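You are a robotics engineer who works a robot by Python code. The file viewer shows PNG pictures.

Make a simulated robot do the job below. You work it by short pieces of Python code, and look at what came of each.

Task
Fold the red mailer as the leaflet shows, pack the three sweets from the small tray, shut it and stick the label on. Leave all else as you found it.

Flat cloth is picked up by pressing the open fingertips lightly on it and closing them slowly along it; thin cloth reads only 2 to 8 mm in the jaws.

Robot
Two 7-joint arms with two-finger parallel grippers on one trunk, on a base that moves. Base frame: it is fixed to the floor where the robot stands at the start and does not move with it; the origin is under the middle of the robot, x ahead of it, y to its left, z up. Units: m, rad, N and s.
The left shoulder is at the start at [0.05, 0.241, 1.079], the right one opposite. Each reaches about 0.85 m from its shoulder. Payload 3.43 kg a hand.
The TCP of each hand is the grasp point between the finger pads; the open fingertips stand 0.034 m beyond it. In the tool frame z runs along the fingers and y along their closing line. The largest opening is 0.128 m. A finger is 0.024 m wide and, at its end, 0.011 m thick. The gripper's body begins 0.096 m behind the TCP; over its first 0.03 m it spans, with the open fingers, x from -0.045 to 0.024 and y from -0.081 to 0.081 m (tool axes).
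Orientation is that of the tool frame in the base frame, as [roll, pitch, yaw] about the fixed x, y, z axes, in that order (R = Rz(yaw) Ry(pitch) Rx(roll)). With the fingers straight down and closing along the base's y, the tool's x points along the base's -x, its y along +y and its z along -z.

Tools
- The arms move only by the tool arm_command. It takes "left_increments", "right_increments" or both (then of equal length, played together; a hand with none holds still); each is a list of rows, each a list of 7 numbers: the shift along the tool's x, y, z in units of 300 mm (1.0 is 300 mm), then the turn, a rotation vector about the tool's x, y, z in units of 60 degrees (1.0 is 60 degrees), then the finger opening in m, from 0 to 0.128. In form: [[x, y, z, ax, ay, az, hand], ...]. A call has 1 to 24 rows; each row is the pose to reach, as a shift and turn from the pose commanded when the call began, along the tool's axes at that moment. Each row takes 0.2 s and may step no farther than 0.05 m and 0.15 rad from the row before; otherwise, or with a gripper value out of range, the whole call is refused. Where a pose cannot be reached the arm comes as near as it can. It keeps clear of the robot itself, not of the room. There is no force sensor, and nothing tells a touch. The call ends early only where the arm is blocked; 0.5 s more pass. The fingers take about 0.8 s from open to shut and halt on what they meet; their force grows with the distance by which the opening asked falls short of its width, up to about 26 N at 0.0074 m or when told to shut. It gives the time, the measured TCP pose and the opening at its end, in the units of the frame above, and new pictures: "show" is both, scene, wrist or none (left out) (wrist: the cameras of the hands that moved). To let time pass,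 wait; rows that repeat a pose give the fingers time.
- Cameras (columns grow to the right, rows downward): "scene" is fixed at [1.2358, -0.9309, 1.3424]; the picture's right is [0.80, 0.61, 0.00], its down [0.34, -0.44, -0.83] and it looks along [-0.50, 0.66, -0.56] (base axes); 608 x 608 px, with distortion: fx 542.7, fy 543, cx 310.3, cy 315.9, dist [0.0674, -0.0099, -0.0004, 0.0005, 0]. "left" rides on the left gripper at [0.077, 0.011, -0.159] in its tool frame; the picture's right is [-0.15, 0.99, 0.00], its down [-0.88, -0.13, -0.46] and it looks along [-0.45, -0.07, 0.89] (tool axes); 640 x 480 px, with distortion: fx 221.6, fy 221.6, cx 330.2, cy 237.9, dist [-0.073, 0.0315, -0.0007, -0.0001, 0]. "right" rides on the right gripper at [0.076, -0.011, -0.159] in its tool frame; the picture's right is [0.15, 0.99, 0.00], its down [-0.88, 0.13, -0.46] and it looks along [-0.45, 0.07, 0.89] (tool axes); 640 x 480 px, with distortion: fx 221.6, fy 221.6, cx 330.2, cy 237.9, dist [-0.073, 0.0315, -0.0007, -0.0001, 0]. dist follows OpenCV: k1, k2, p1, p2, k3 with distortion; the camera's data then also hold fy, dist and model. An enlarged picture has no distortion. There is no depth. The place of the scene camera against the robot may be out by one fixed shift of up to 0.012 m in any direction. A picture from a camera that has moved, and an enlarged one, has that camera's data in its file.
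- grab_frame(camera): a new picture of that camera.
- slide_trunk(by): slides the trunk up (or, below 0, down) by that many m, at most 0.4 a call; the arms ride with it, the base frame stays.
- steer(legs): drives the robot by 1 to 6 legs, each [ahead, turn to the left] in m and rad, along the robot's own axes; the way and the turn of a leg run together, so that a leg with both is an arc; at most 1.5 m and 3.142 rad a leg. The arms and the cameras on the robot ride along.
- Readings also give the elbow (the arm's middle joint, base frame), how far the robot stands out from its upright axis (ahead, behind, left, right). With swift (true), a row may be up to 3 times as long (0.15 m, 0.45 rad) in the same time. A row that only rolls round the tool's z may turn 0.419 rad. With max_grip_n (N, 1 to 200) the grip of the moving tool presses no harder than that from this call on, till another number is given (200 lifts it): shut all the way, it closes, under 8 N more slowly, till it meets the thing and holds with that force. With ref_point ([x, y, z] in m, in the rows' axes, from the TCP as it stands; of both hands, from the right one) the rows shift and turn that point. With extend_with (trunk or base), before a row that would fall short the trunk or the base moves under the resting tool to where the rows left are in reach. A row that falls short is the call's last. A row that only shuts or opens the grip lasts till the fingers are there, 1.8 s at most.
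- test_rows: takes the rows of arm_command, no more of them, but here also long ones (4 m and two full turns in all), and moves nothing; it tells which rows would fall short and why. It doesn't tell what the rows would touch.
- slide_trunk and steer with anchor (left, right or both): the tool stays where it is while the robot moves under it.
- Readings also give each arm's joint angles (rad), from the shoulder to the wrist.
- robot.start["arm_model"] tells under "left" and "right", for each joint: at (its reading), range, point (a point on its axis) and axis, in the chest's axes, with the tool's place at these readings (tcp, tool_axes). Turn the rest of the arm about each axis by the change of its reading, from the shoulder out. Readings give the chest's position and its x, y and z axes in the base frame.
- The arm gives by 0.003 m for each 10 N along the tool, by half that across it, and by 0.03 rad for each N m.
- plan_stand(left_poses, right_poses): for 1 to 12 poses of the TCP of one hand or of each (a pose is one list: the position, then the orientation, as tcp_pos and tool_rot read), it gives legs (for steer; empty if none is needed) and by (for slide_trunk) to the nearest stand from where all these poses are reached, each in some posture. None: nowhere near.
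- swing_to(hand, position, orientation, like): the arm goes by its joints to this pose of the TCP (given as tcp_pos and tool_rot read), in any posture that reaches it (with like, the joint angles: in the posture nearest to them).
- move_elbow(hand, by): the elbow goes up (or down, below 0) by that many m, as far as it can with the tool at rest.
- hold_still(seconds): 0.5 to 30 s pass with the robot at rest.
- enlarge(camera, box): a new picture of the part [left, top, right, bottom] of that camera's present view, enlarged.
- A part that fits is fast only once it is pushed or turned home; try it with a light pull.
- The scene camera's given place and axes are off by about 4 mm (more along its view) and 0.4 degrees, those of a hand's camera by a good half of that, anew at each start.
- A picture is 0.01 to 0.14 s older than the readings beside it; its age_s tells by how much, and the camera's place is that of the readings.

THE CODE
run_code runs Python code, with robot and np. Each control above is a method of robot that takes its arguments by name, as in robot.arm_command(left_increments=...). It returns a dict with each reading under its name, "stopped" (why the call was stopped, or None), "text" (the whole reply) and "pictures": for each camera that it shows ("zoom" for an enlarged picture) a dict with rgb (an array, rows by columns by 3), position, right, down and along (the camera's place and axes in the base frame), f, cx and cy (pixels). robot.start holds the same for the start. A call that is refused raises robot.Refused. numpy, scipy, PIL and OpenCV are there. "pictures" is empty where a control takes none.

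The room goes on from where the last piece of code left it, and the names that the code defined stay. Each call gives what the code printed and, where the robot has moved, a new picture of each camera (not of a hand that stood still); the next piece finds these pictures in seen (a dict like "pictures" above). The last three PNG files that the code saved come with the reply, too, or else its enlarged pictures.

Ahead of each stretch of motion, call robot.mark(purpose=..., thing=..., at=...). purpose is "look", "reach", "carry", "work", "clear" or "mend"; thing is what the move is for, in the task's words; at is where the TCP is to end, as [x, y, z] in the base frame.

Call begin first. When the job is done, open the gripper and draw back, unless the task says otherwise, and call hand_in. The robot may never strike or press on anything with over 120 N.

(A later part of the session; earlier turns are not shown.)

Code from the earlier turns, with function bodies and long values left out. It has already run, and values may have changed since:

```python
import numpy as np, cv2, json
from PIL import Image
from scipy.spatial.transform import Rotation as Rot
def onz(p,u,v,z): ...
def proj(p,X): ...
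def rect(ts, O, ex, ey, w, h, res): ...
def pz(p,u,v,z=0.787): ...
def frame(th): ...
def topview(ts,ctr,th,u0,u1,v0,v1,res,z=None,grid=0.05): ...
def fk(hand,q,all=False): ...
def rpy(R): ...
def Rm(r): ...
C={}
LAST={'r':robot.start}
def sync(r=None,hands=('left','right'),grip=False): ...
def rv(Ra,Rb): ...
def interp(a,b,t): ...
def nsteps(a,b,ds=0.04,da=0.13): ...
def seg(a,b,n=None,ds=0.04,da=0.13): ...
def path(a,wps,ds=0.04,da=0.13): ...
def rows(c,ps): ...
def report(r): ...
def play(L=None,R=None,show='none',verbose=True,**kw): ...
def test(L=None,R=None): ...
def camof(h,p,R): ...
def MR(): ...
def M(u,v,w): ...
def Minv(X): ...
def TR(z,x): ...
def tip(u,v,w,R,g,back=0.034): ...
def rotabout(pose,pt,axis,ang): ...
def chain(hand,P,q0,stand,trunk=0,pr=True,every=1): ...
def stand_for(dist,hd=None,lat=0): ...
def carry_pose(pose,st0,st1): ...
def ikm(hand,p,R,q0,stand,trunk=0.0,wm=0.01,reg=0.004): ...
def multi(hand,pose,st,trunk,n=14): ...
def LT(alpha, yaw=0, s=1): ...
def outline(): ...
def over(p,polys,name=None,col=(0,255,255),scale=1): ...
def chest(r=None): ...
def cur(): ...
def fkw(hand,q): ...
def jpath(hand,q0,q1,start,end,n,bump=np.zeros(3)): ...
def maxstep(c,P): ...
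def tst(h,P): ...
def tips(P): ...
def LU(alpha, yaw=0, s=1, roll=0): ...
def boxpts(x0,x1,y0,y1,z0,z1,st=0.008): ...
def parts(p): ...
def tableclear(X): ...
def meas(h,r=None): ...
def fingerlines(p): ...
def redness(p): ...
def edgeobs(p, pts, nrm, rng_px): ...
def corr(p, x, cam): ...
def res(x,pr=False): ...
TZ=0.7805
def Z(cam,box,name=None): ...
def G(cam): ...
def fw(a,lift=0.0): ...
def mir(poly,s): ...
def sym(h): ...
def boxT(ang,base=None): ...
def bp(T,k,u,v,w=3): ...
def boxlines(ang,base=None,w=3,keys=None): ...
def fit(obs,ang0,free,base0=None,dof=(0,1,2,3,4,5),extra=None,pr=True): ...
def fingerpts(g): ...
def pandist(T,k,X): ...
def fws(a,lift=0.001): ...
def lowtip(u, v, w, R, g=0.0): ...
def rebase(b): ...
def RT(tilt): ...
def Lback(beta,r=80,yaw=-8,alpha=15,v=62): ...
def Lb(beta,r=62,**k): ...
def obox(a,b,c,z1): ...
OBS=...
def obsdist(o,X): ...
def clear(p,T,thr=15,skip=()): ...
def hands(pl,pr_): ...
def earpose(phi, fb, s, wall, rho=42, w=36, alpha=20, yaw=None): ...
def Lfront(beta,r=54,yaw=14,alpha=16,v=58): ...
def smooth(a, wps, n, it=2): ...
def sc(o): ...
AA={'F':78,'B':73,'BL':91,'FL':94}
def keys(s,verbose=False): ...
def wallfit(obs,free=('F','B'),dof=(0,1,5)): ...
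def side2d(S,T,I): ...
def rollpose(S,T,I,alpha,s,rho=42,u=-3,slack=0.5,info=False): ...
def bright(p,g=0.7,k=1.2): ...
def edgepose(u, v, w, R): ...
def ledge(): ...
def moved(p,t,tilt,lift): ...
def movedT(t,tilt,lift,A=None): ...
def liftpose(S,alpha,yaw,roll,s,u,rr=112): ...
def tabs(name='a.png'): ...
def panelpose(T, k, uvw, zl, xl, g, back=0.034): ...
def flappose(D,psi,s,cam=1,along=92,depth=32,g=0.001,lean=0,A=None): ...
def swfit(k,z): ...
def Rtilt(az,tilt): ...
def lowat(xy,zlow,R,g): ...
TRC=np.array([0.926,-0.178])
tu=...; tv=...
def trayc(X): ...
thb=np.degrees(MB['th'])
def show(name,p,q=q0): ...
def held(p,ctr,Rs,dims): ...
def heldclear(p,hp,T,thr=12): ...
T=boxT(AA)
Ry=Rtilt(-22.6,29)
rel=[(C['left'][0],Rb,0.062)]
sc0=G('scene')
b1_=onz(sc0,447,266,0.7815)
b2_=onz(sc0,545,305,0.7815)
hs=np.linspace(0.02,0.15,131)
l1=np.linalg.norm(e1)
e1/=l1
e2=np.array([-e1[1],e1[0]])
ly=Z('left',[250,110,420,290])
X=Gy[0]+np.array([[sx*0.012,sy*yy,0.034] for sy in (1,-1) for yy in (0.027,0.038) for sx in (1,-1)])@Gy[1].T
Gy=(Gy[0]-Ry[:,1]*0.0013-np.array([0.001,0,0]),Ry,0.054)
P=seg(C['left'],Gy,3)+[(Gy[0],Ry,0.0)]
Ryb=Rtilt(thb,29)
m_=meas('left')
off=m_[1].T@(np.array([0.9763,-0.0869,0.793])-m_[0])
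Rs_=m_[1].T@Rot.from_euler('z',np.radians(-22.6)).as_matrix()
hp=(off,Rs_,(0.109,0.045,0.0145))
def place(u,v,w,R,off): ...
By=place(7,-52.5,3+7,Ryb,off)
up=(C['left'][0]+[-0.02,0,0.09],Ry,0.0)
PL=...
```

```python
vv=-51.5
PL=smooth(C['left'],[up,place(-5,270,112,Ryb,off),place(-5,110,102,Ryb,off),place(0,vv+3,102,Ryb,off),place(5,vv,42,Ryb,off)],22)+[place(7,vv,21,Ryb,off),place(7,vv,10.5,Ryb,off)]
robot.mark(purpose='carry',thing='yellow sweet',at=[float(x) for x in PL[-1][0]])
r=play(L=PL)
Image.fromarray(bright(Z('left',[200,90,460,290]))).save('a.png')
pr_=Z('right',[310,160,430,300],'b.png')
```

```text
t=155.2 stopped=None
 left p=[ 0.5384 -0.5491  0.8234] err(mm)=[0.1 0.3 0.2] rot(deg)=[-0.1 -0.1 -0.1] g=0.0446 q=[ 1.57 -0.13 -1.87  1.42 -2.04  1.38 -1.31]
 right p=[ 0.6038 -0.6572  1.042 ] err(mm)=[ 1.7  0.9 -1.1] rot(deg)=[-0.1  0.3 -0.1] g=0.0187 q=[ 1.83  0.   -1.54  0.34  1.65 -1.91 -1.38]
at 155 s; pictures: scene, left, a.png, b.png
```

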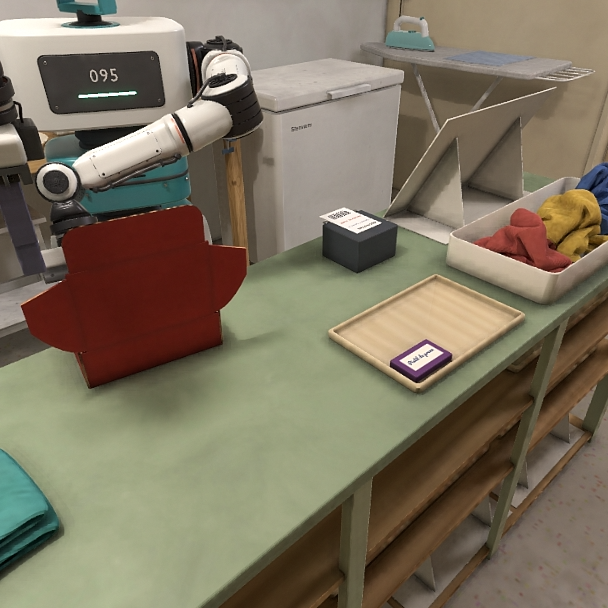

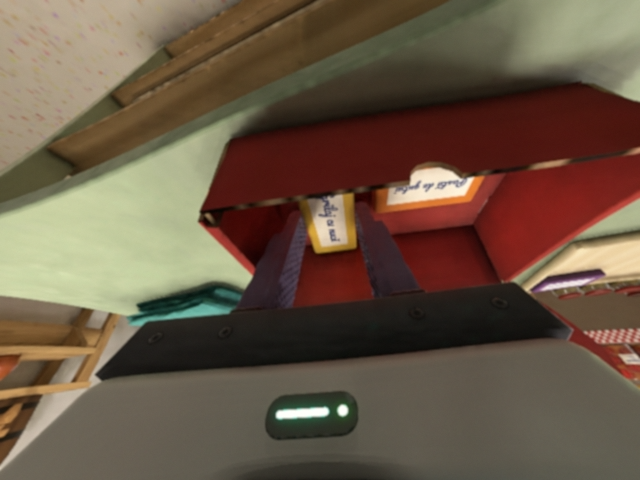

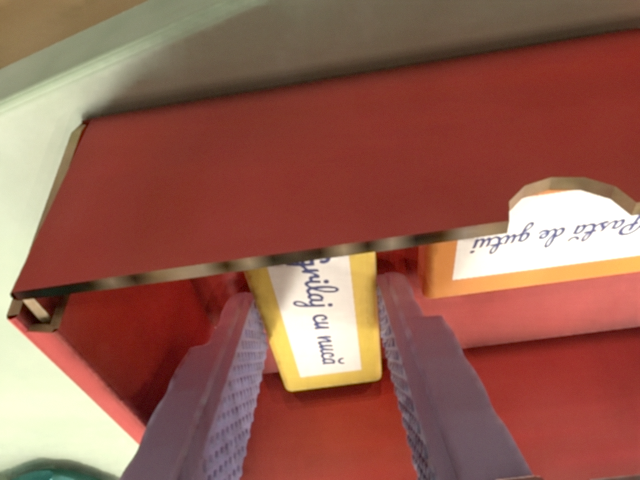

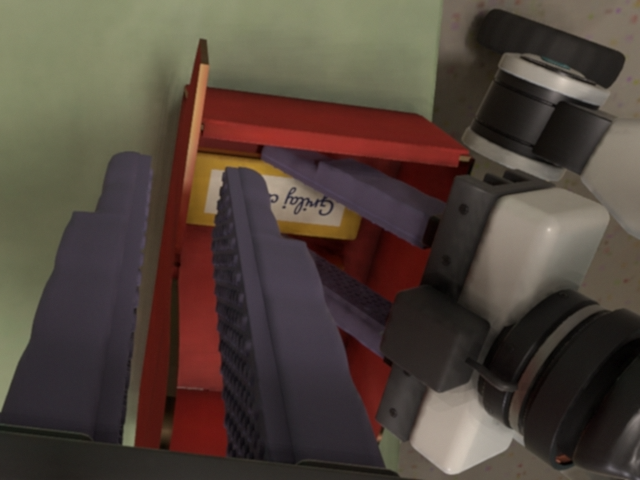

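```python
Rp=Rtilt(-12,27)
def trayp(u,v): return TRC+(tu*u+tv*v)/1000
G1=lowat(trayp(61,-87.5),0.7975,Rp,0.104); Pp=(G1[0]+[-0.005,0,0.02],Rp,0.104)
rel=[(C['left'][0],Ryb,0.050)]
a0=rel[0]
W=[(a0[0]+MR()@np.array([-0.012,0.003,0.095]),Ryb,0.05),tip(-5,110,110,Ryb,0.05),tip(5,255,105,Ryb,0.08),(G1[0]+[-0.03,0.02,0.06],Rp,0.104),Pp]
PL=smooth(a0,W,21)
print(maxstep(a0,PL)); print([clear(a,T,12) for a in PL])
tx=tst('left',rel+PL+[G1]); print(tx)
if 'every row' in tx:
    robot.mark(purpose='clear',thing='yellow sweet',at=[float(x) for x in PL[2][0]])
    r=play(L=rel,verbose=False)
    robot.mark(purpose='reach',thing='purple sweet',at=[float(x) for x in G1[0]])
    r=play(L=PL+[G1])
    Image.fromarray(Z('left',[220,120,440,290])['rgb']).save('a.png')
    Z('scene',[380,335,450,405],'b.png'); Z('right',[310,160,430,300],'c.png')
```

```text
(np.float64(0.0326), np.float64(0.02))
[{}, {}, {}, {}, {}, {}, {}, {}, {}, {}, {}, {}, {}, {}, {}, {}, {}, {}, {}, {}, {'finger-tray': 11}]
every row is in reach
t=160.8 stopped=None
 left p=[ 0.9551 -0.2728  0.833 ] err(mm)=[ 1.5 -0.3  0.7] rot(deg)=[-0.2  0.1  0. ] g=0.1034 q=[ 1.53  0.57 -1.81  0.86 -1.74  0.98 -2.4 ]
 right p=[ 0.6036 -0.6572  1.0422] err(mm)=[ 1.5  0.9 -0.9] rot(deg)=[-0.1  0.3 -0.1] g=0.0187 q=[ 1.83 -0.   -1.54  0.33  1.64 -1.91 -1.39]
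at 161 s; pictures: scene, left, a.png, b.png, c.png
```

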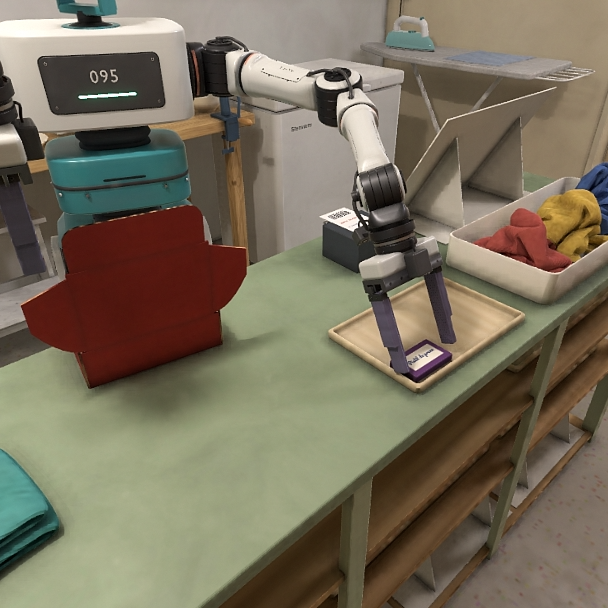

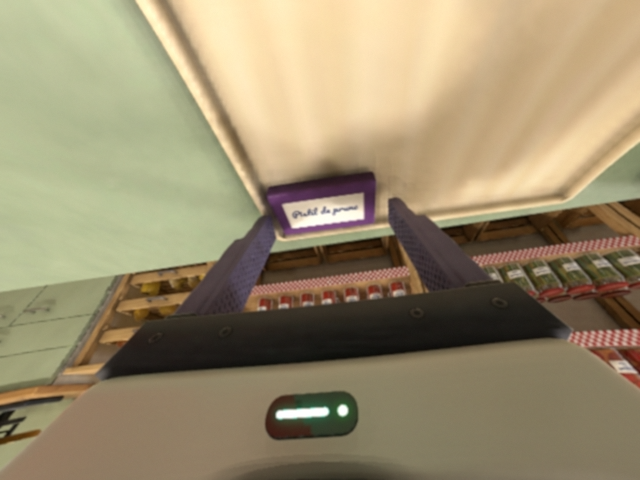

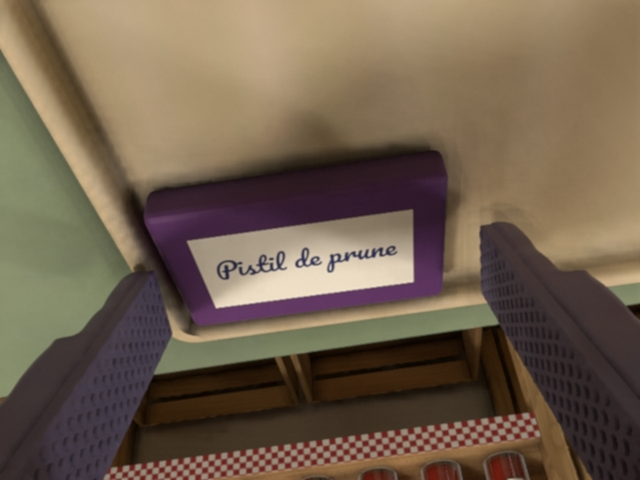

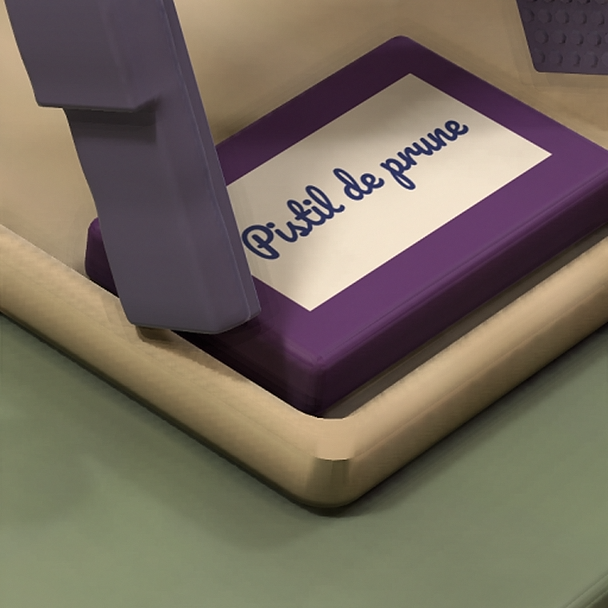

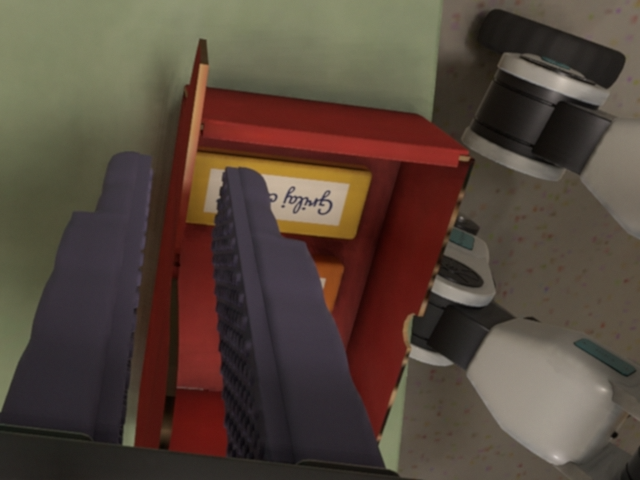

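```python
def g1(dv,dz,du=0,g=0.104): return (G1[0]+np.r_[(tv*dv+tu*du)/1000,dz/1000],Rp,g)
P=[g1(1,-1.6),g1(6,-2.3),g1(11,-3.5)]
r=play(L=P)
Image.fromarray(Z('left',[220,120,440,290])['rgb']).save('a.png')
Z('scene',[380,335,450,405],'b.png');
```

```text
t=161.6 stopped=None
 left p=[ 0.9558 -0.2621  0.8312] err(mm)=[ 0.1 -0.3  2.4] rot(deg)=[-0.6 -0.1 -0.1] g=0.1039 q=[ 1.53  0.6  -1.81  0.88 -1.74  0.96 -2.41]
 right p=[ 0.6034 -0.6571  1.0422] err(mm)=[ 1.3  1.  -0.9] rot(deg)=[-0.1  0.3 -0.1] g=0.0187 q=[ 1.83 -0.   -1.54  0.33  1.64 -1.91 -1.39]
at 162 s; pictures: scene, left, a.png, b.png
```

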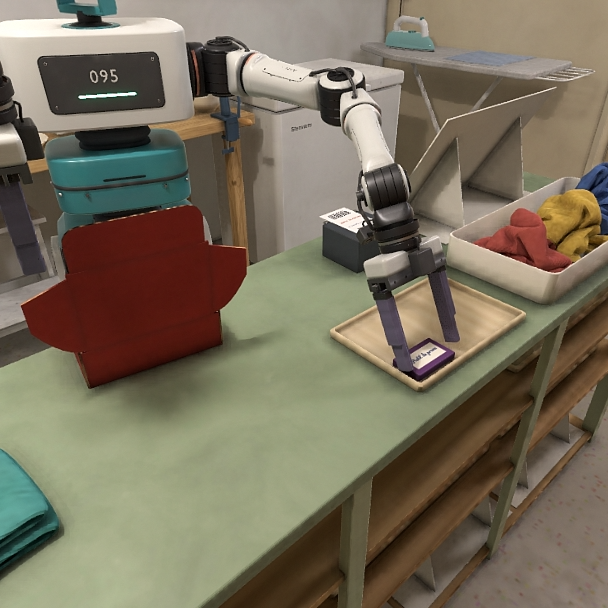

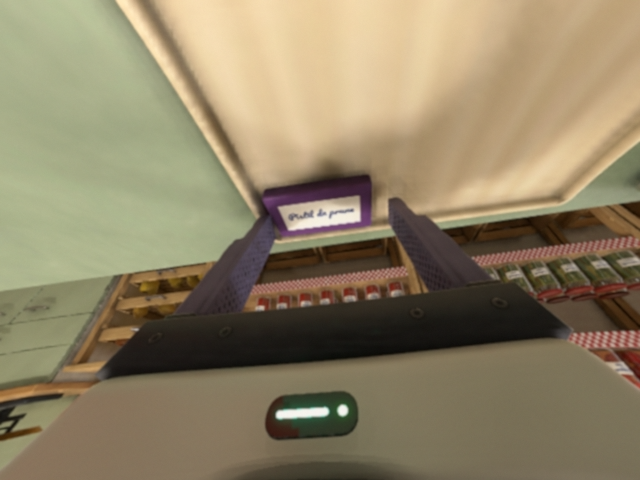

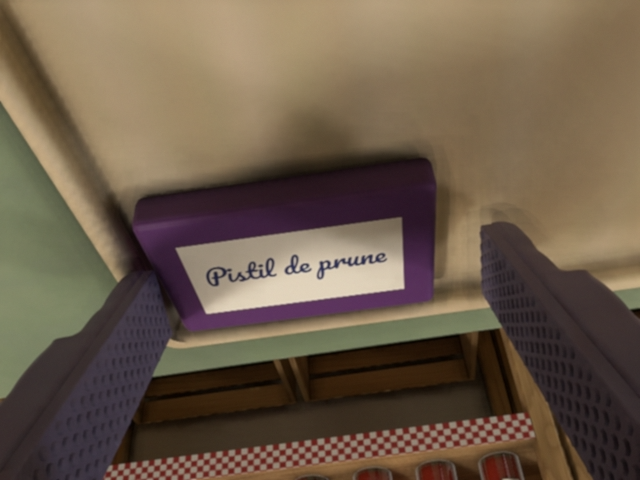

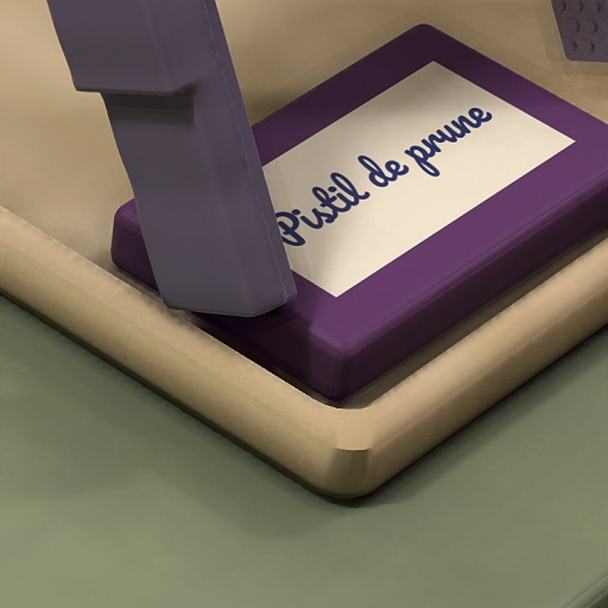

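```python
P=[g1(11,-1.4),g1(15,-1.2),g1(20,-1.2)]
r=play(L=P)
Image.fromarray(Z('left',[220,120,440,290])['rgb']).save('a.png')
zb=Z('scene',[380,335,450,405],'b.png');
```

```text
t=162.7 stopped=None
 left p=[ 0.958  -0.253   0.8316] err(mm)=[ 0.5 -0.1  0.5] rot(deg)=[-0.3 -0.1 -0.1] g=0.1036 q=[ 1.53  0.62 -1.81  0.9  -1.74  0.97 -2.42]
 right p=[ 0.6036 -0.6572  1.0421] err(mm)=[ 1.5  0.9 -1. ] rot(deg)=[-0.1  0.3 -0.1] g=0.0187 q=[ 1.83 -0.   -1.54  0.33  1.64 -1.91 -1.39]
at 163 s; pictures: scene, left, a.png, b.png
```

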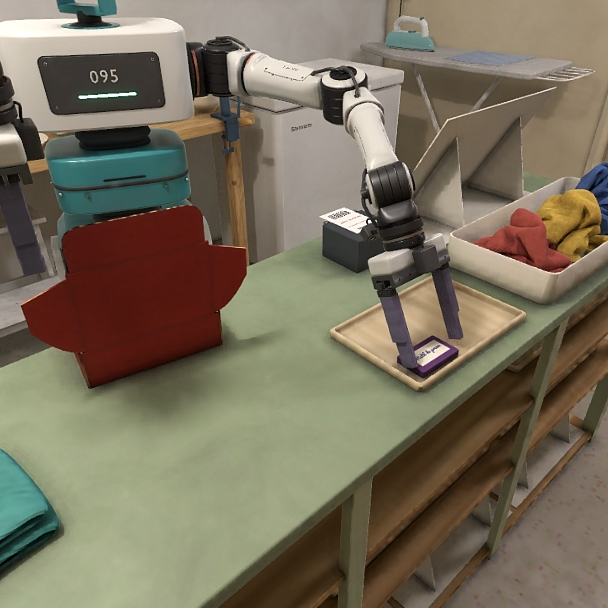

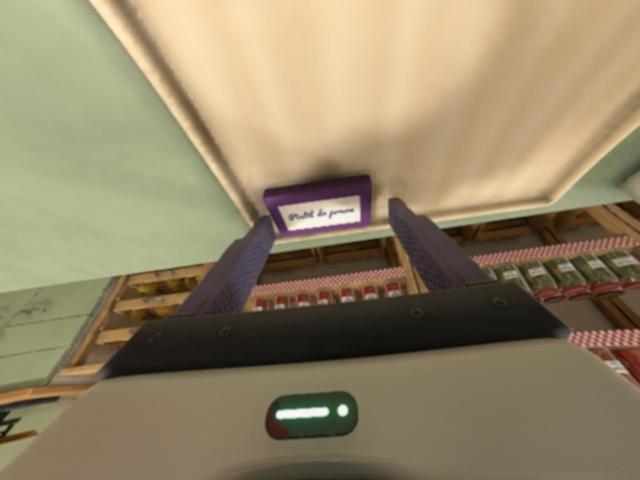

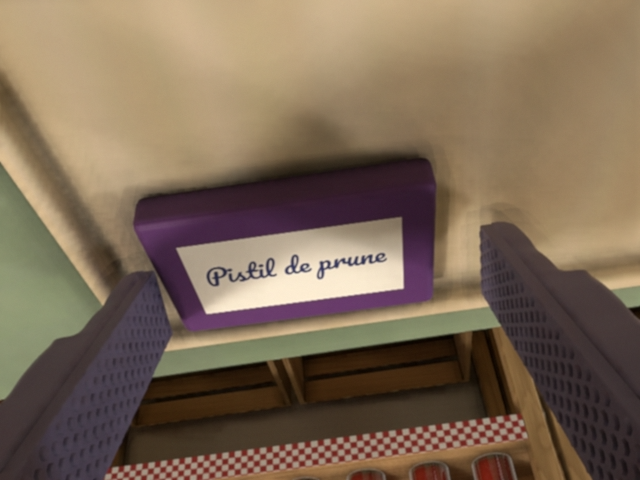

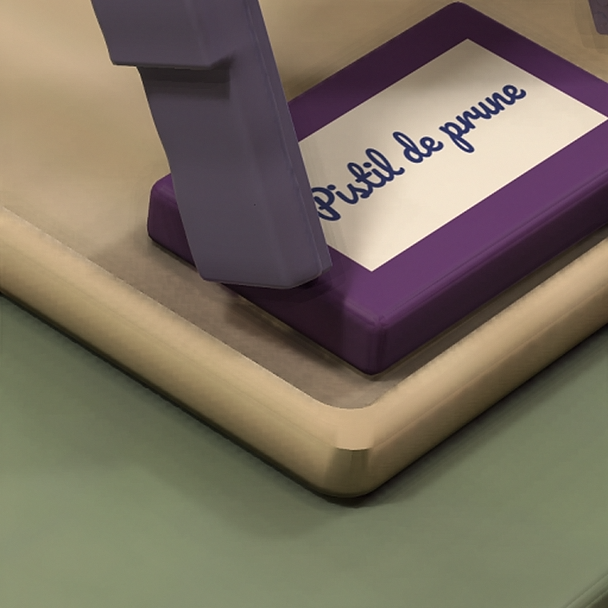

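```python
P=[g1(16,-1.5),g1(16,-8.5),g1(16,-8.5,g=0.0)]
r=play(L=P,max_grip_n=12)
lp=Z('left',[220,120,440,290]); Image.fromarray(lp['rgb']).save('a.png')
zb=Z('scene',[390,320,470,400],'b.png');
```

```text
t=164.8 stopped=None
 left p=[ 0.9569 -0.2576  0.8236] err(mm)=[ 0.2 -0.7 -0.2] rot(deg)=[-0.2 -0.1 -0. ] g=0.0895 q=[ 1.52  0.61 -1.81  0.88 -1.75  0.96 -2.41]
 right p=[ 0.6036 -0.6572  1.042 ] err(mm)=[ 1.5  0.9 -1.1] rot(deg)=[-0.1  0.3 -0.1] g=0.0187 q=[ 1.83 -0.   -1.54  0.33  1.64 -1.91 -1.39]
at 165 s; pictures: scene, left, a.png, b.png
```

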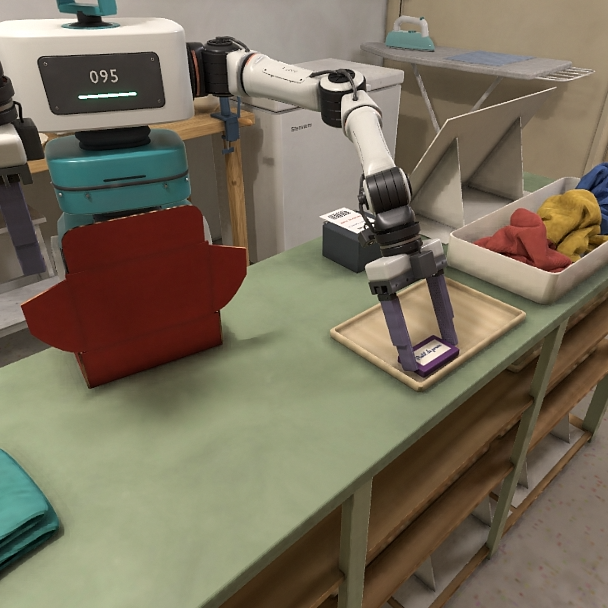

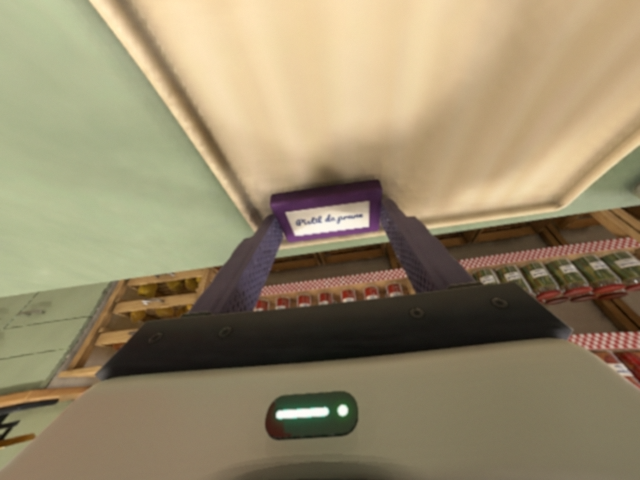

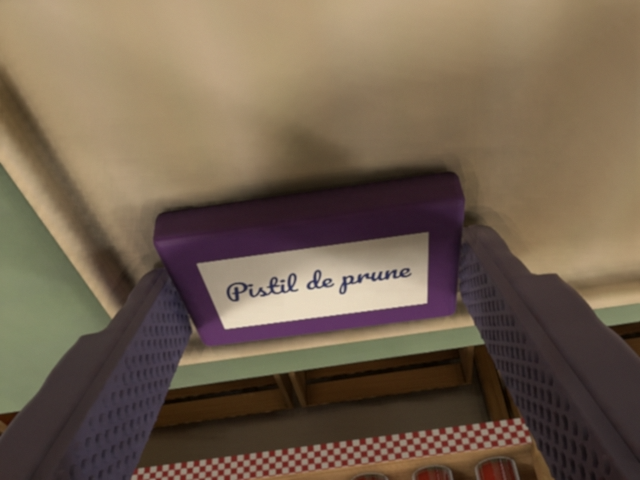

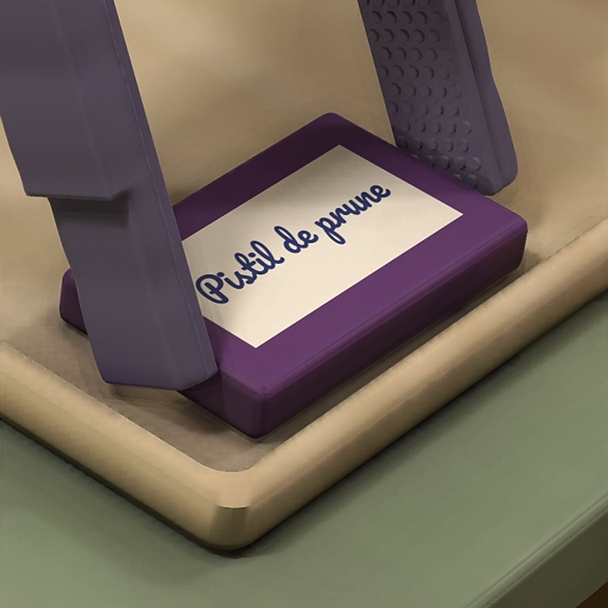

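```python
X=np.array([onz(lp,*q,0.801) for q in [(196,262),(429,232),(428,303),(223,329)]]); cp=X.mean(0); print(cp,trayc(cp))
m_=meas('left'); off=m_[1].T@(np.array([cp[0],cp[1],0.7935])-m_[0]); Rs_=m_[1].T@Rot.from_euler('z',np.radians(-12)).as_matrix(); print(off)
hp=(off,Rs_,(0.054,0.089,0.015)); Rpb=Rtilt(thb,27)
# where the others lie, from the right camera
pr_=Z('right',[310,160,430,300]); print([np.round(Minv(onz(pr_,*q,TZ+0.018))) for q in [(371,166),(357,238),(345,264)]])
up=(C['left'][0]+[-0.02,0.0,0.08],Rp,0.0)
PL=smooth(C['left'],[up,place(120,280,105,Rpb,off),place(15,215,105,Rpb,off),place(15,110,102,Rpb,off),place(28,31,102,Rpb,off),place(37,31,45,Rpb,off)],18)+[place(39,31,22,Rpb,off),place(39,31,10.8,Rpb,off)]
print(maxstep(C['left'],PL))
for a in PL: print(np.round(Minv(a[0]+a[1][:,2]*0.034)),clear((a[0],a[1],0.0945),T,12),heldclear(a,hp,T,20),hands(a,C['right']))
print(tst('left',PL))
```

```text
[ 0.9682 -0.2602  0.801 ] [[ 57.4608 -72.3308]]
[ 0.0034 -0.0001  0.0321]
[array([-45., -78.,  18.]), array([-49., -31.,  18.]), array([-46., -13.,  18.])]
(np.float64(0.0325), np.float64(0.032))
[283. 374.  45.] {} {'tray': 11} 382
[270. 367.  73.] {} {} 375
[246. 354.  90.] {} {} 363
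[219. 337.  97.] {} {} 348
[191. 321. 100.] {} {} 332
[163. 304. 101.] {} {} 317
[135. 287. 103.] {} {} 302
[107. 270. 104.] {} {} 286
[ 79. 252. 105.] {} {} 270
[ 53. 234. 105.] {} {} 253
[ 32. 210. 104.] {} {} 232
[ 20. 179. 104.] {} {} 206
[ 19. 147. 103.] {} {} 177
[ 20. 115. 102.] {} {} 149
[ 24.  82. 102.] {} {} 123
[29. 50. 99.] {} {} 101
[36. 31. 77.] {'finger-IL': 12} {'B': 16, 'D': 16} 88
[41. 31. 45.] {'finger-TL': 11, 'finger-IL': 11} {'B': 8, 'D': 20} 95
[43. 31. 22.] {'finger-BL': 10, 'finger-TL': 8, 'finger-IL': 7} {'base': 11, 'B': 4} 102
[43. 31. 11.] {'finger-table': 6, 'finger-base': 3, 'finger-BL': 10, 'finger-SL': 9, 'finger-TL': 4, 'finger-IL': 3} {'base': 0, 'B': 3} 107
every row is in reach
at 165 s; pictures: scene, 480_zoom.png
```

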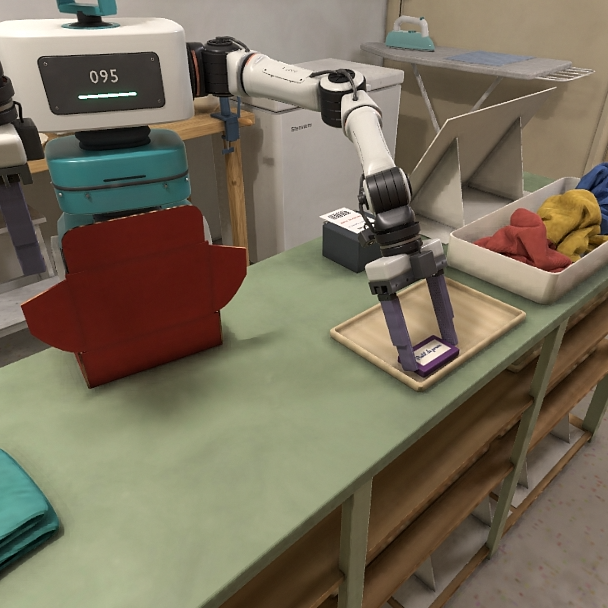

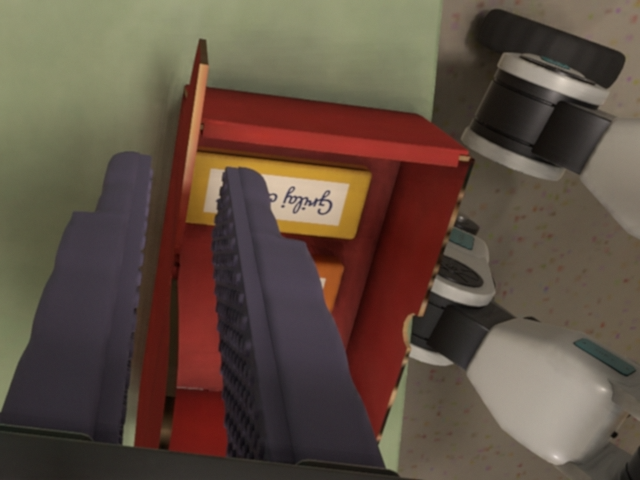

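```python
robot.mark(purpose='carry',thing='purple sweet',at=[float(x) for x in PL[-1][0]])
r=play(L=PL)
Image.fromarray(bright(Z('left',[200,90,460,290]))).save('a.png')
pr_=Z('right',[310,160,430,300],'b.png')
```

```text
t=169.2 stopped=None
 left p=[ 0.6008 -0.484   0.8209] err(mm)=[ 0.8  0.2 -0.5] rot(deg)=[-0.1 -0.  -0.3] g=0.0895 q=[ 1.58  0.15 -1.87  1.61 -2.06  1.33 -1.39]
 right p=[ 0.6037 -0.6573  1.0421] err(mm)=[ 1.6  0.8 -1. ] rot(deg)=[-0.1  0.3 -0.1] g=0.0187 q=[ 1.83 -0.   -1.54  0.33  1.64 -1.91 -1.39]
at 169 s; pictures: scene, left, a.png, b.png
```

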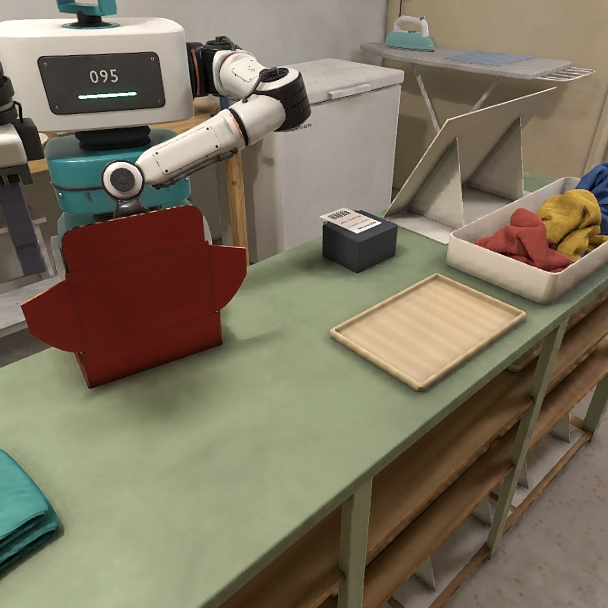

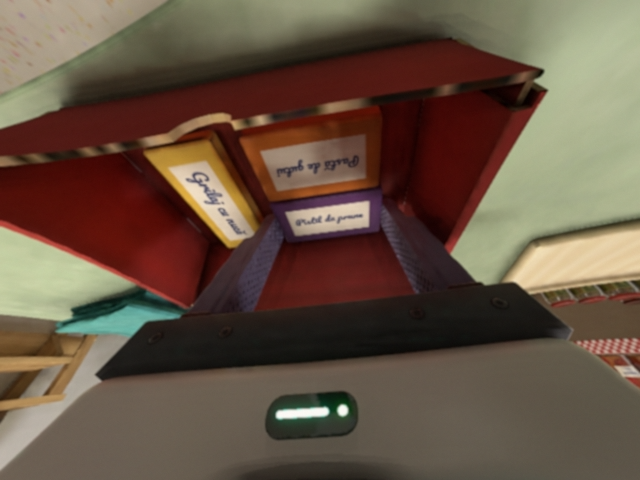

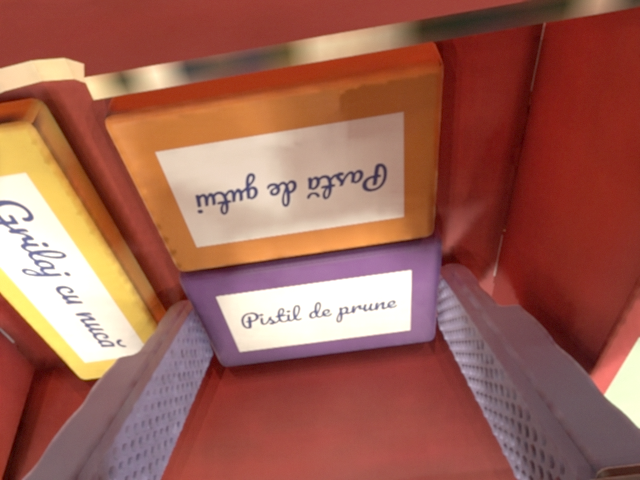

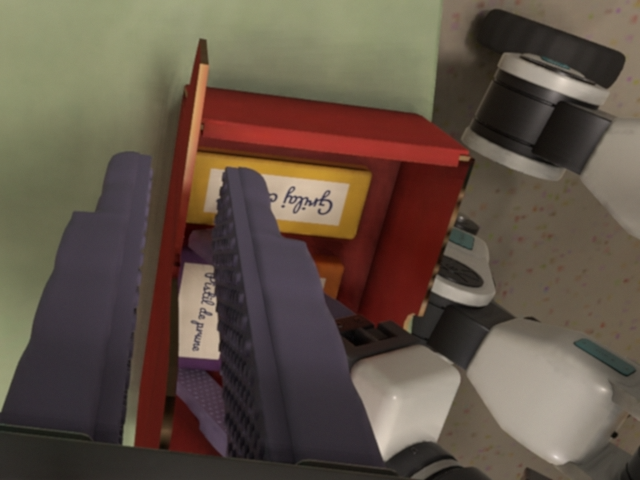

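```python
def forkpose(D,th,g=0.001,ln=49,v=70,pitch=8,A=None):
    T=boxT({**(A or AA),'D':D,'K':th}); a=np.radians(pitch)
    return panelpose(T,'K',(273.5+ln,v,1.5),(np.sin(a),-np.cos(a),0),(-1,0,0),g)
def Rstr(beta,side):
    b=np.radians(beta); return TR([np.cos(b),0,-np.sin(b)],[0,side,0])
def straddle(D,th,beta=60,b=42,v=-10,side=-1,slack=0.0,A=None,info=False):
    T=boxT({**(A or AA),'D':D,'K':th}); R=Rstr(beta,side); z=R[:,2]; up=MR()@np.array([np.sin(np.radians(beta)),0,np.cos(np.radians(beta))])
    Pk=bp(T,'K',273.5+b,v,0); P0=bp(T,'D',273.5,v,0); n=-T['D'][0][:,2]
    El=Pk+up*0.0007+z*0.0012           # lower finger's inner tip edge (rounded)
    gap=((P0-(El+up*0.0007-z*0.0012))@n+slack/1000)/(up@n)
    if info: print(D,th,'gap %.1f'%(gap*1000),'tuck contact',np.round(Minv(Pk)),'lid contact',np.round(Minv(El+up*gap)),'tip',np.round(Minv(bp(T,'K',336.5,0,0)),1))
    return (El+up*gap/2-z*0.034,R,float(gap))
st,tr=cur(); tr2=tr+0.09
def seq(h,Pk,q=None):
    q=np.array(q if q is not None else LAST['r'][h+'_joint angles'])
    for nm,p in Pk:
        q,e=ikm(h,p[0],p[1],q,st,tr2); print('  ',nm,np.round(q,2),'%.4f'%e)
    return q
Lb=tip(92,0,62,LU(25,-15,1,0),0)
print('left'); seq('left',[('pre',flappose(0,0,1,-1,along=160)),('pinch',flappose(0,0,1,-1)),('in',flappose(5,95,1,-1)),('low',flappose(35,95,1,-1)),('low',flappose(63,93,1,-1)),('out',flappose(63,93,1,-1,along=135))])
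seq('left',[('fork0',forkpose(46,0)),('fork1',forkpose(52,50)),('fork2',forkpose(60,97)),('stop',Lb)],[1,1.4,-1.4,1.9,-0.7,0.6,1.0])
print('right'); seq('right',[('pinch',flappose(0,0,-1,1)),('in',flappose(5,95,-1,1)),('low',flappose(35,95,-1,1)),('low',flappose(63,93,-1,1)),('out',flappose(63,93,-1,1,along=135)),('str0',straddle(46,64,70,info=True)),('str1',straddle(66,102,info=True)),('str2',straddle(79,101,info=True))])
```

```text
left
   pre [ 1.76  0.27 -1.69  1.03 -1.31  1.65 -0.64] 0.0001
   pinch [ 1.66  0.29 -1.74  1.1  -1.37  1.53 -0.61] 0.0000
   in [ 1.75  0.29 -1.85  1.36 -1.35  1.39  1.28] 0.0003
   low [ 1.71  0.32 -1.92  2.   -2.1   1.4   2.04] 0.0002
   low [ 1.57 -0.02 -2.31  2.06 -2.61  1.76  2.59] 0.0004
   out [ 1.6  -0.08 -2.26  2.16 -2.52  1.87  2.66] 0.0003
   fork0 [ 0.61  0.86 -1.07  1.63 -0.25  0.88  0.44] 0.0002
   fork1 [ 0.47  0.82 -0.93  1.63 -0.54  0.91 -0.39] 0.0001
   fork2 [ 0.35  0.73 -0.79  1.58 -0.79  0.89 -1.24] 0.0001
   stop [ 1.06  0.11 -1.    0.33 -1.03  1.35 -1.84] 0.0026
right
46 64 gap 40.0 tuck contact [-54. -10. 161.] lid contact [-15. -10. 174.] tip [-74.4   0.  155.3]
66 102 gap 48.8 tuck contact [-56. -10.  94.] lid contact [-12. -10. 118.] tip [-62.   0.  74.]
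79 101 gap 58.8 tuck contact [-59. -10.  64.] lid contact [ -7. -10.  93.] tip [-60.6  -0.   43. ]
   pinch [ 1.6   0.23 -1.65  0.81  1.67 -1.62 -1.16] 0.0002
   in [ 1.64  0.39 -1.68  1.27  1.65 -1.51  0.8 ] 0.0003
   low [ 1.47  0.74 -1.67  2.08  0.91 -1.28  1.37] 0.0002
   low [ 1.1   0.83 -1.87  2.25 -0.17 -1.29  1.77] 0.0002
   out [ 1.09  0.88 -1.89  2.4  -0.2  -1.4   1.75] 0.0001
   str0 [ 1.51  0.47 -1.54  1.99  1.18 -1.52 -0.21] 0.0004
   str1 [ 1.37  0.49 -1.68  2.1   0.79 -1.44 -0.05] 0.0001
   str2 [ 1.32  0.49 -1.73  2.06  0.72 -1.4  -0.04] 0.0000
at 169 s; pictures: none, as the robot has not moved
```

```python
robot.mark(purpose='clear',thing='purple sweet',at=[float(x) for x in C['left'][0]+[0,0,0.09]])
r=play(L=[(C['left'][0],Rpb,0.0945)],verbose=False)
r=robot.slide_trunk(by=0.09,anchor='right'); LAST['r']=r; print(r['stopped'],r['chest position'],r['trunk travel left (down, up)'])
sync(r); report(r)
Ls=flappose(0,0,1,-1,along=150,g=0.02)
a0=C['left']
w1=tip(5,70,150,interp(a0,Ls,0.3)[1],0.06); w2=tip(30,135,235,interp(a0,Ls,0.85)[1],0.02); w3=(Ls[0]+[0,0,0.008],Ls[1],0.02)
PL=smooth(a0,[w1,w2,w3],14)
print(maxstep(a0,PL)); T=boxT(AA)
for a in PL: print(np.round(Minv(a[0]+a[1][:,2]*0.034)),clear(a,T,20),hands(a,C['right']))
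print(tst('left',PL+[flappose(0,0,1,-1)]))
Image.fromarray(bright(Z('left',[200,40,460,260]))).save('a.png')
```

```text
None [0.1581, -0.2166, 1.2109] [-0.384, 0.017]
t=172.8 stopped=None
 left p=[ 0.6008 -0.4852  0.9106] err(mm)=[0. 0. 0.] rot(deg)=[0. 0. 0.] g=0.0950 q=[ 1.59  0.14 -1.88  1.61 -2.05  1.32 -1.38]
 right p=[ 0.6031 -0.6576  1.0415] err(mm)=[0. 0. 0.] rot(deg)=[0. 0. 0.] g=0.0187 q=[ 1.68  0.15 -1.54  0.65  1.62 -1.76 -1.23]
(np.float64(0.0291), np.float64(0.117))
[ 35.  40. 112.] {} 76
[ 26.  50. 124.] {} 74
[ 19.  59. 135.] {} 78
[ 14.  68. 147.] {} 81
[ 13.  77. 158.] {} 81
[ 13.  86. 169.] {} 76
[ 14.  95. 181.] {} 78
[ 17. 103. 192.] {} 87
[ 20. 112. 203.] {} 83
[ 26. 119. 212.] {} 79
[ 32. 126. 222.] {} 81
[ 42. 131. 229.] {} 89
[ 60. 132. 231.] {} 98
[ 88. 130. 227.] {} 105
every row is in reach
at 173 s; pictures: scene, left, a.png
```

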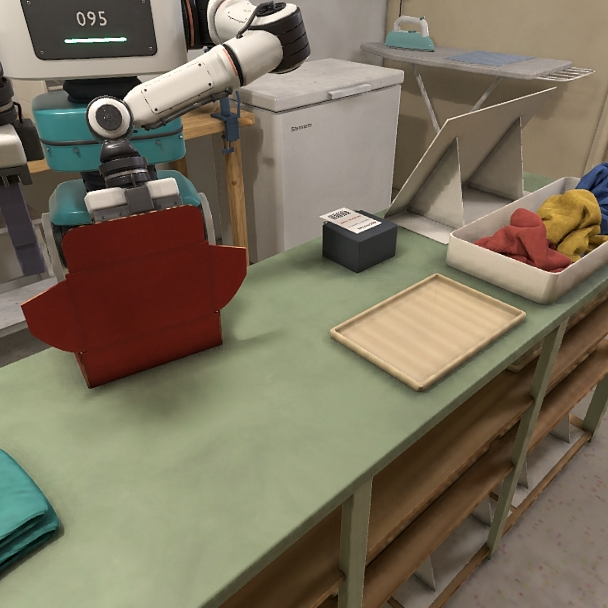

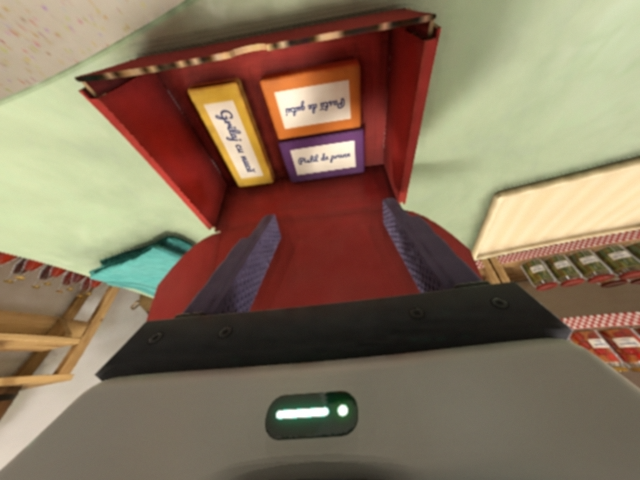

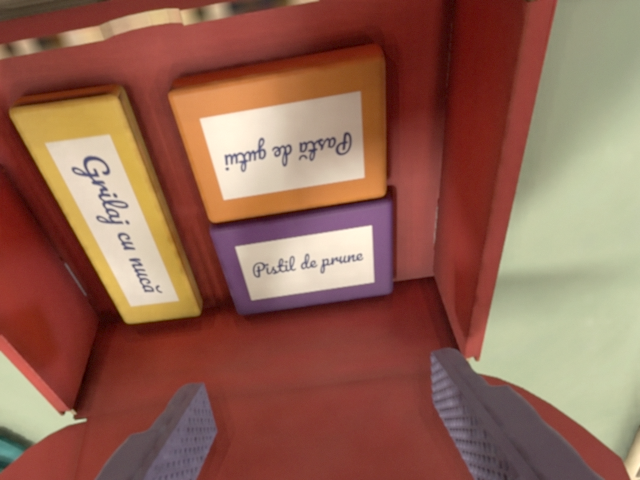

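```python
robot.mark(purpose='reach',thing='dust flaps of the mailer lid',at=[float(x) for x in flappose(0,0,1,-1)[0]])
r=play(L=PL)
pl_=Z('left',[250,90,410,300]); pr_=Z('right',[290,150,430,300]); ps=Z('scene',[10,190,260,440])
over(pl_,boxlines(AA,w=1.5,keys=['F','SL','D','K','DL','DR']),'a.png'); over(pr_,boxlines(AA,w=1.5,keys=['F','SR','D','K','DL','DR']),'b.png'); over(ps,boxlines(AA,w=0,keys=['B','D','K','DL','DR']),'c.png')
```

```text
t=176.2 stopped=None
 left p=[ 0.6942 -0.4161  1.0415] err(mm)=[-1.1 -0.4  0.3] rot(deg)=[ 0.2  0.2 -0.2] g=0.0305 q=[ 1.68  0.27 -1.54  1.03 -1.45  1.73 -0.63]
 right p=[ 0.6031 -0.6574  1.042 ] err(mm)=[0.  0.2 0.5] rot(deg)=[0. 0. 0.] g=0.0187 q=[ 1.68  0.15 -1.54  0.65  1.62 -1.76 -1.23]
at 177 s; pictures: scene, left, a.png, b.png, c.png
```

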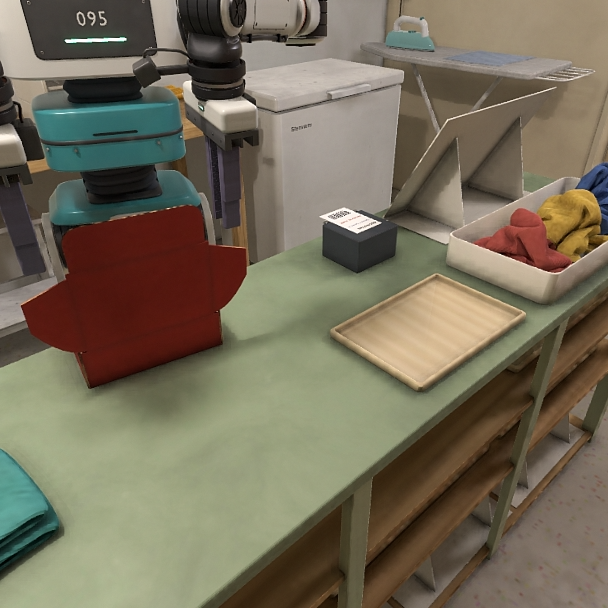

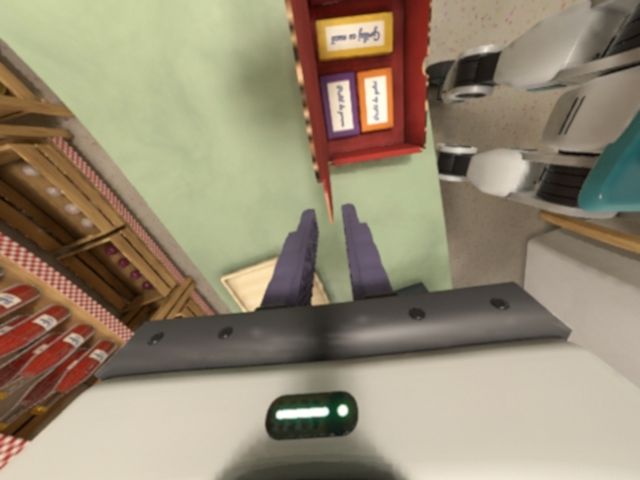

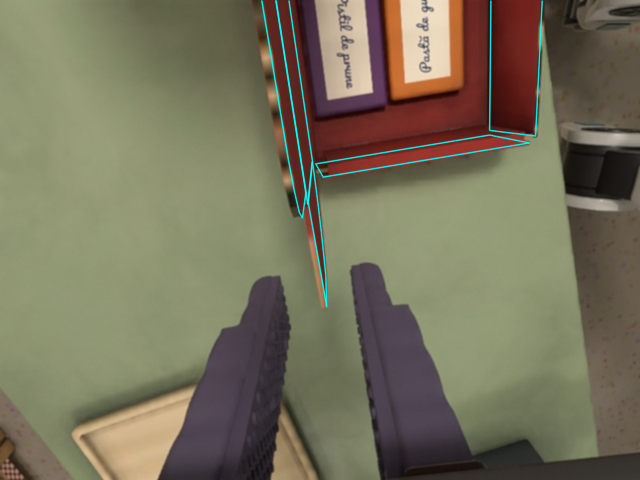

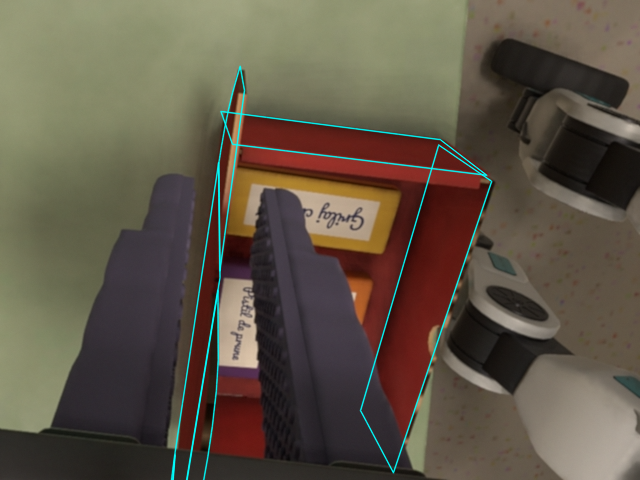

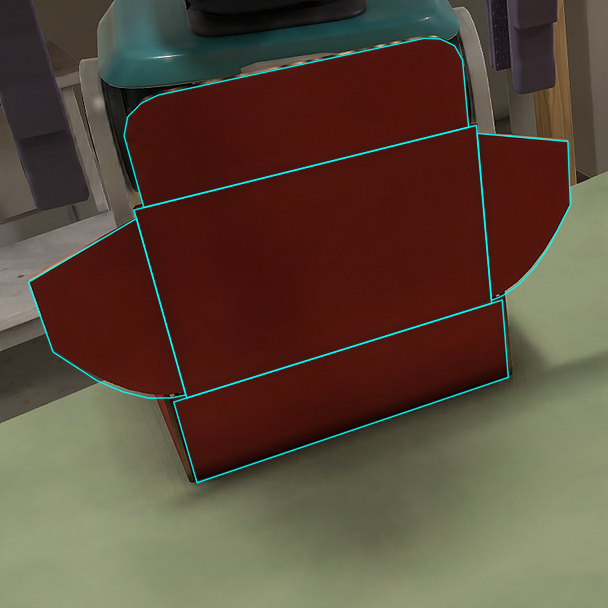

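```python
PLa=[flappose(0,0,1,-1,along=al,g=g) for al,g in ((135,0.02),(112,0.016),(92,0.012),(92,0.0))]
PRa=[flappose(0,0,-1,1,along=al,g=g) for al,g in ((135,0.02),(112,0.016),(92,0.012),(92,0.0))]
r=play(L=PLa,R=PRa,max_grip_n=14)
ps=Z('scene',[10,190,260,440]); over(ps,boxlines(AA,w=0,keys=['B','D','K','DL','DR']),'c.png')
psi=np.linspace(0,96,14)[1:]; Dd=np.clip((psi-70)/26,0,1)*6
PLb=[flappose(d,p,1,-1,g=0) for d,p in zip(Dd,psi)]; PRb=[flappose(d,p,-1,1,g=0) for d,p in zip(Dd,psi)]
Dl=np.linspace(6,63,9)[1:]; pl2=np.interp(Dl,[6,40,63],[96,96,94])
PLc=[flappose(d,p,1,-1,g=0) for d,p in zip(Dl,pl2)]; PRc=[flappose(d,p,-1,1,g=0) for d,p in zip(Dl,pl2)]
print(maxstep(C['left'],PLb+PLc),[hands(a,b) for a,b in zip(PLb+PLc,PRb+PRc)])
print(robot.test_rows(left_increments=rows(C['left'],PLb+PLc),right_increments=rows(C['right'],PRb+PRc))['text'])
for a,b,d,p in list(zip(PLb+PLc,PRb+PRc,list(Dd)+list(Dl),list(psi)+list(pl2)))[::4]:
    T=boxT({**AA,'D':d,'DL':p,'DR':p}); print(round(d),round(p),clear(a,T,10,skip=('DL',)),clear(b,T,10,skip=('DR',)))
```

```text
t=178.7 stopped=None
 left p=[ 0.6911 -0.414   0.975 ] err(mm)=[ 0.1 -0.  -0.4] rot(deg)=[ 0.5  0.2 -0. ] g=0.0024 q=[ 1.57  0.29 -1.57  1.08 -1.5   1.62 -0.61]
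 right p=[ 0.5948 -0.6562  0.978 ] err(mm)=[-0.1 -0.6  2.6] rot(deg)=[ 0.4  0.2 -0.1] g=0.0019 q=[ 1.56  0.22 -1.53  0.79  1.58 -1.66 -1.17]
(np.float64(0.0162), np.float64(0.132)) [99, 93, 89, 87, 86, 72, 61, 51, 45, 40, 38, 35, 23, 23, 23, 23, 23, 24, 25, 26, 27]
every row is in reach
0 7 {} {}
0 37 {} {}
0 66 {} {}
6 96 {} {}
34 96 {} {}
63 94 {'finger-SL': 9, 'finger-TL': 7, 'finger-IL': 9} {'finger-SR': 9, 'finger-TR': 7, 'finger-IR': 9}
at 179 s; pictures: scene, right, left, c.png
```

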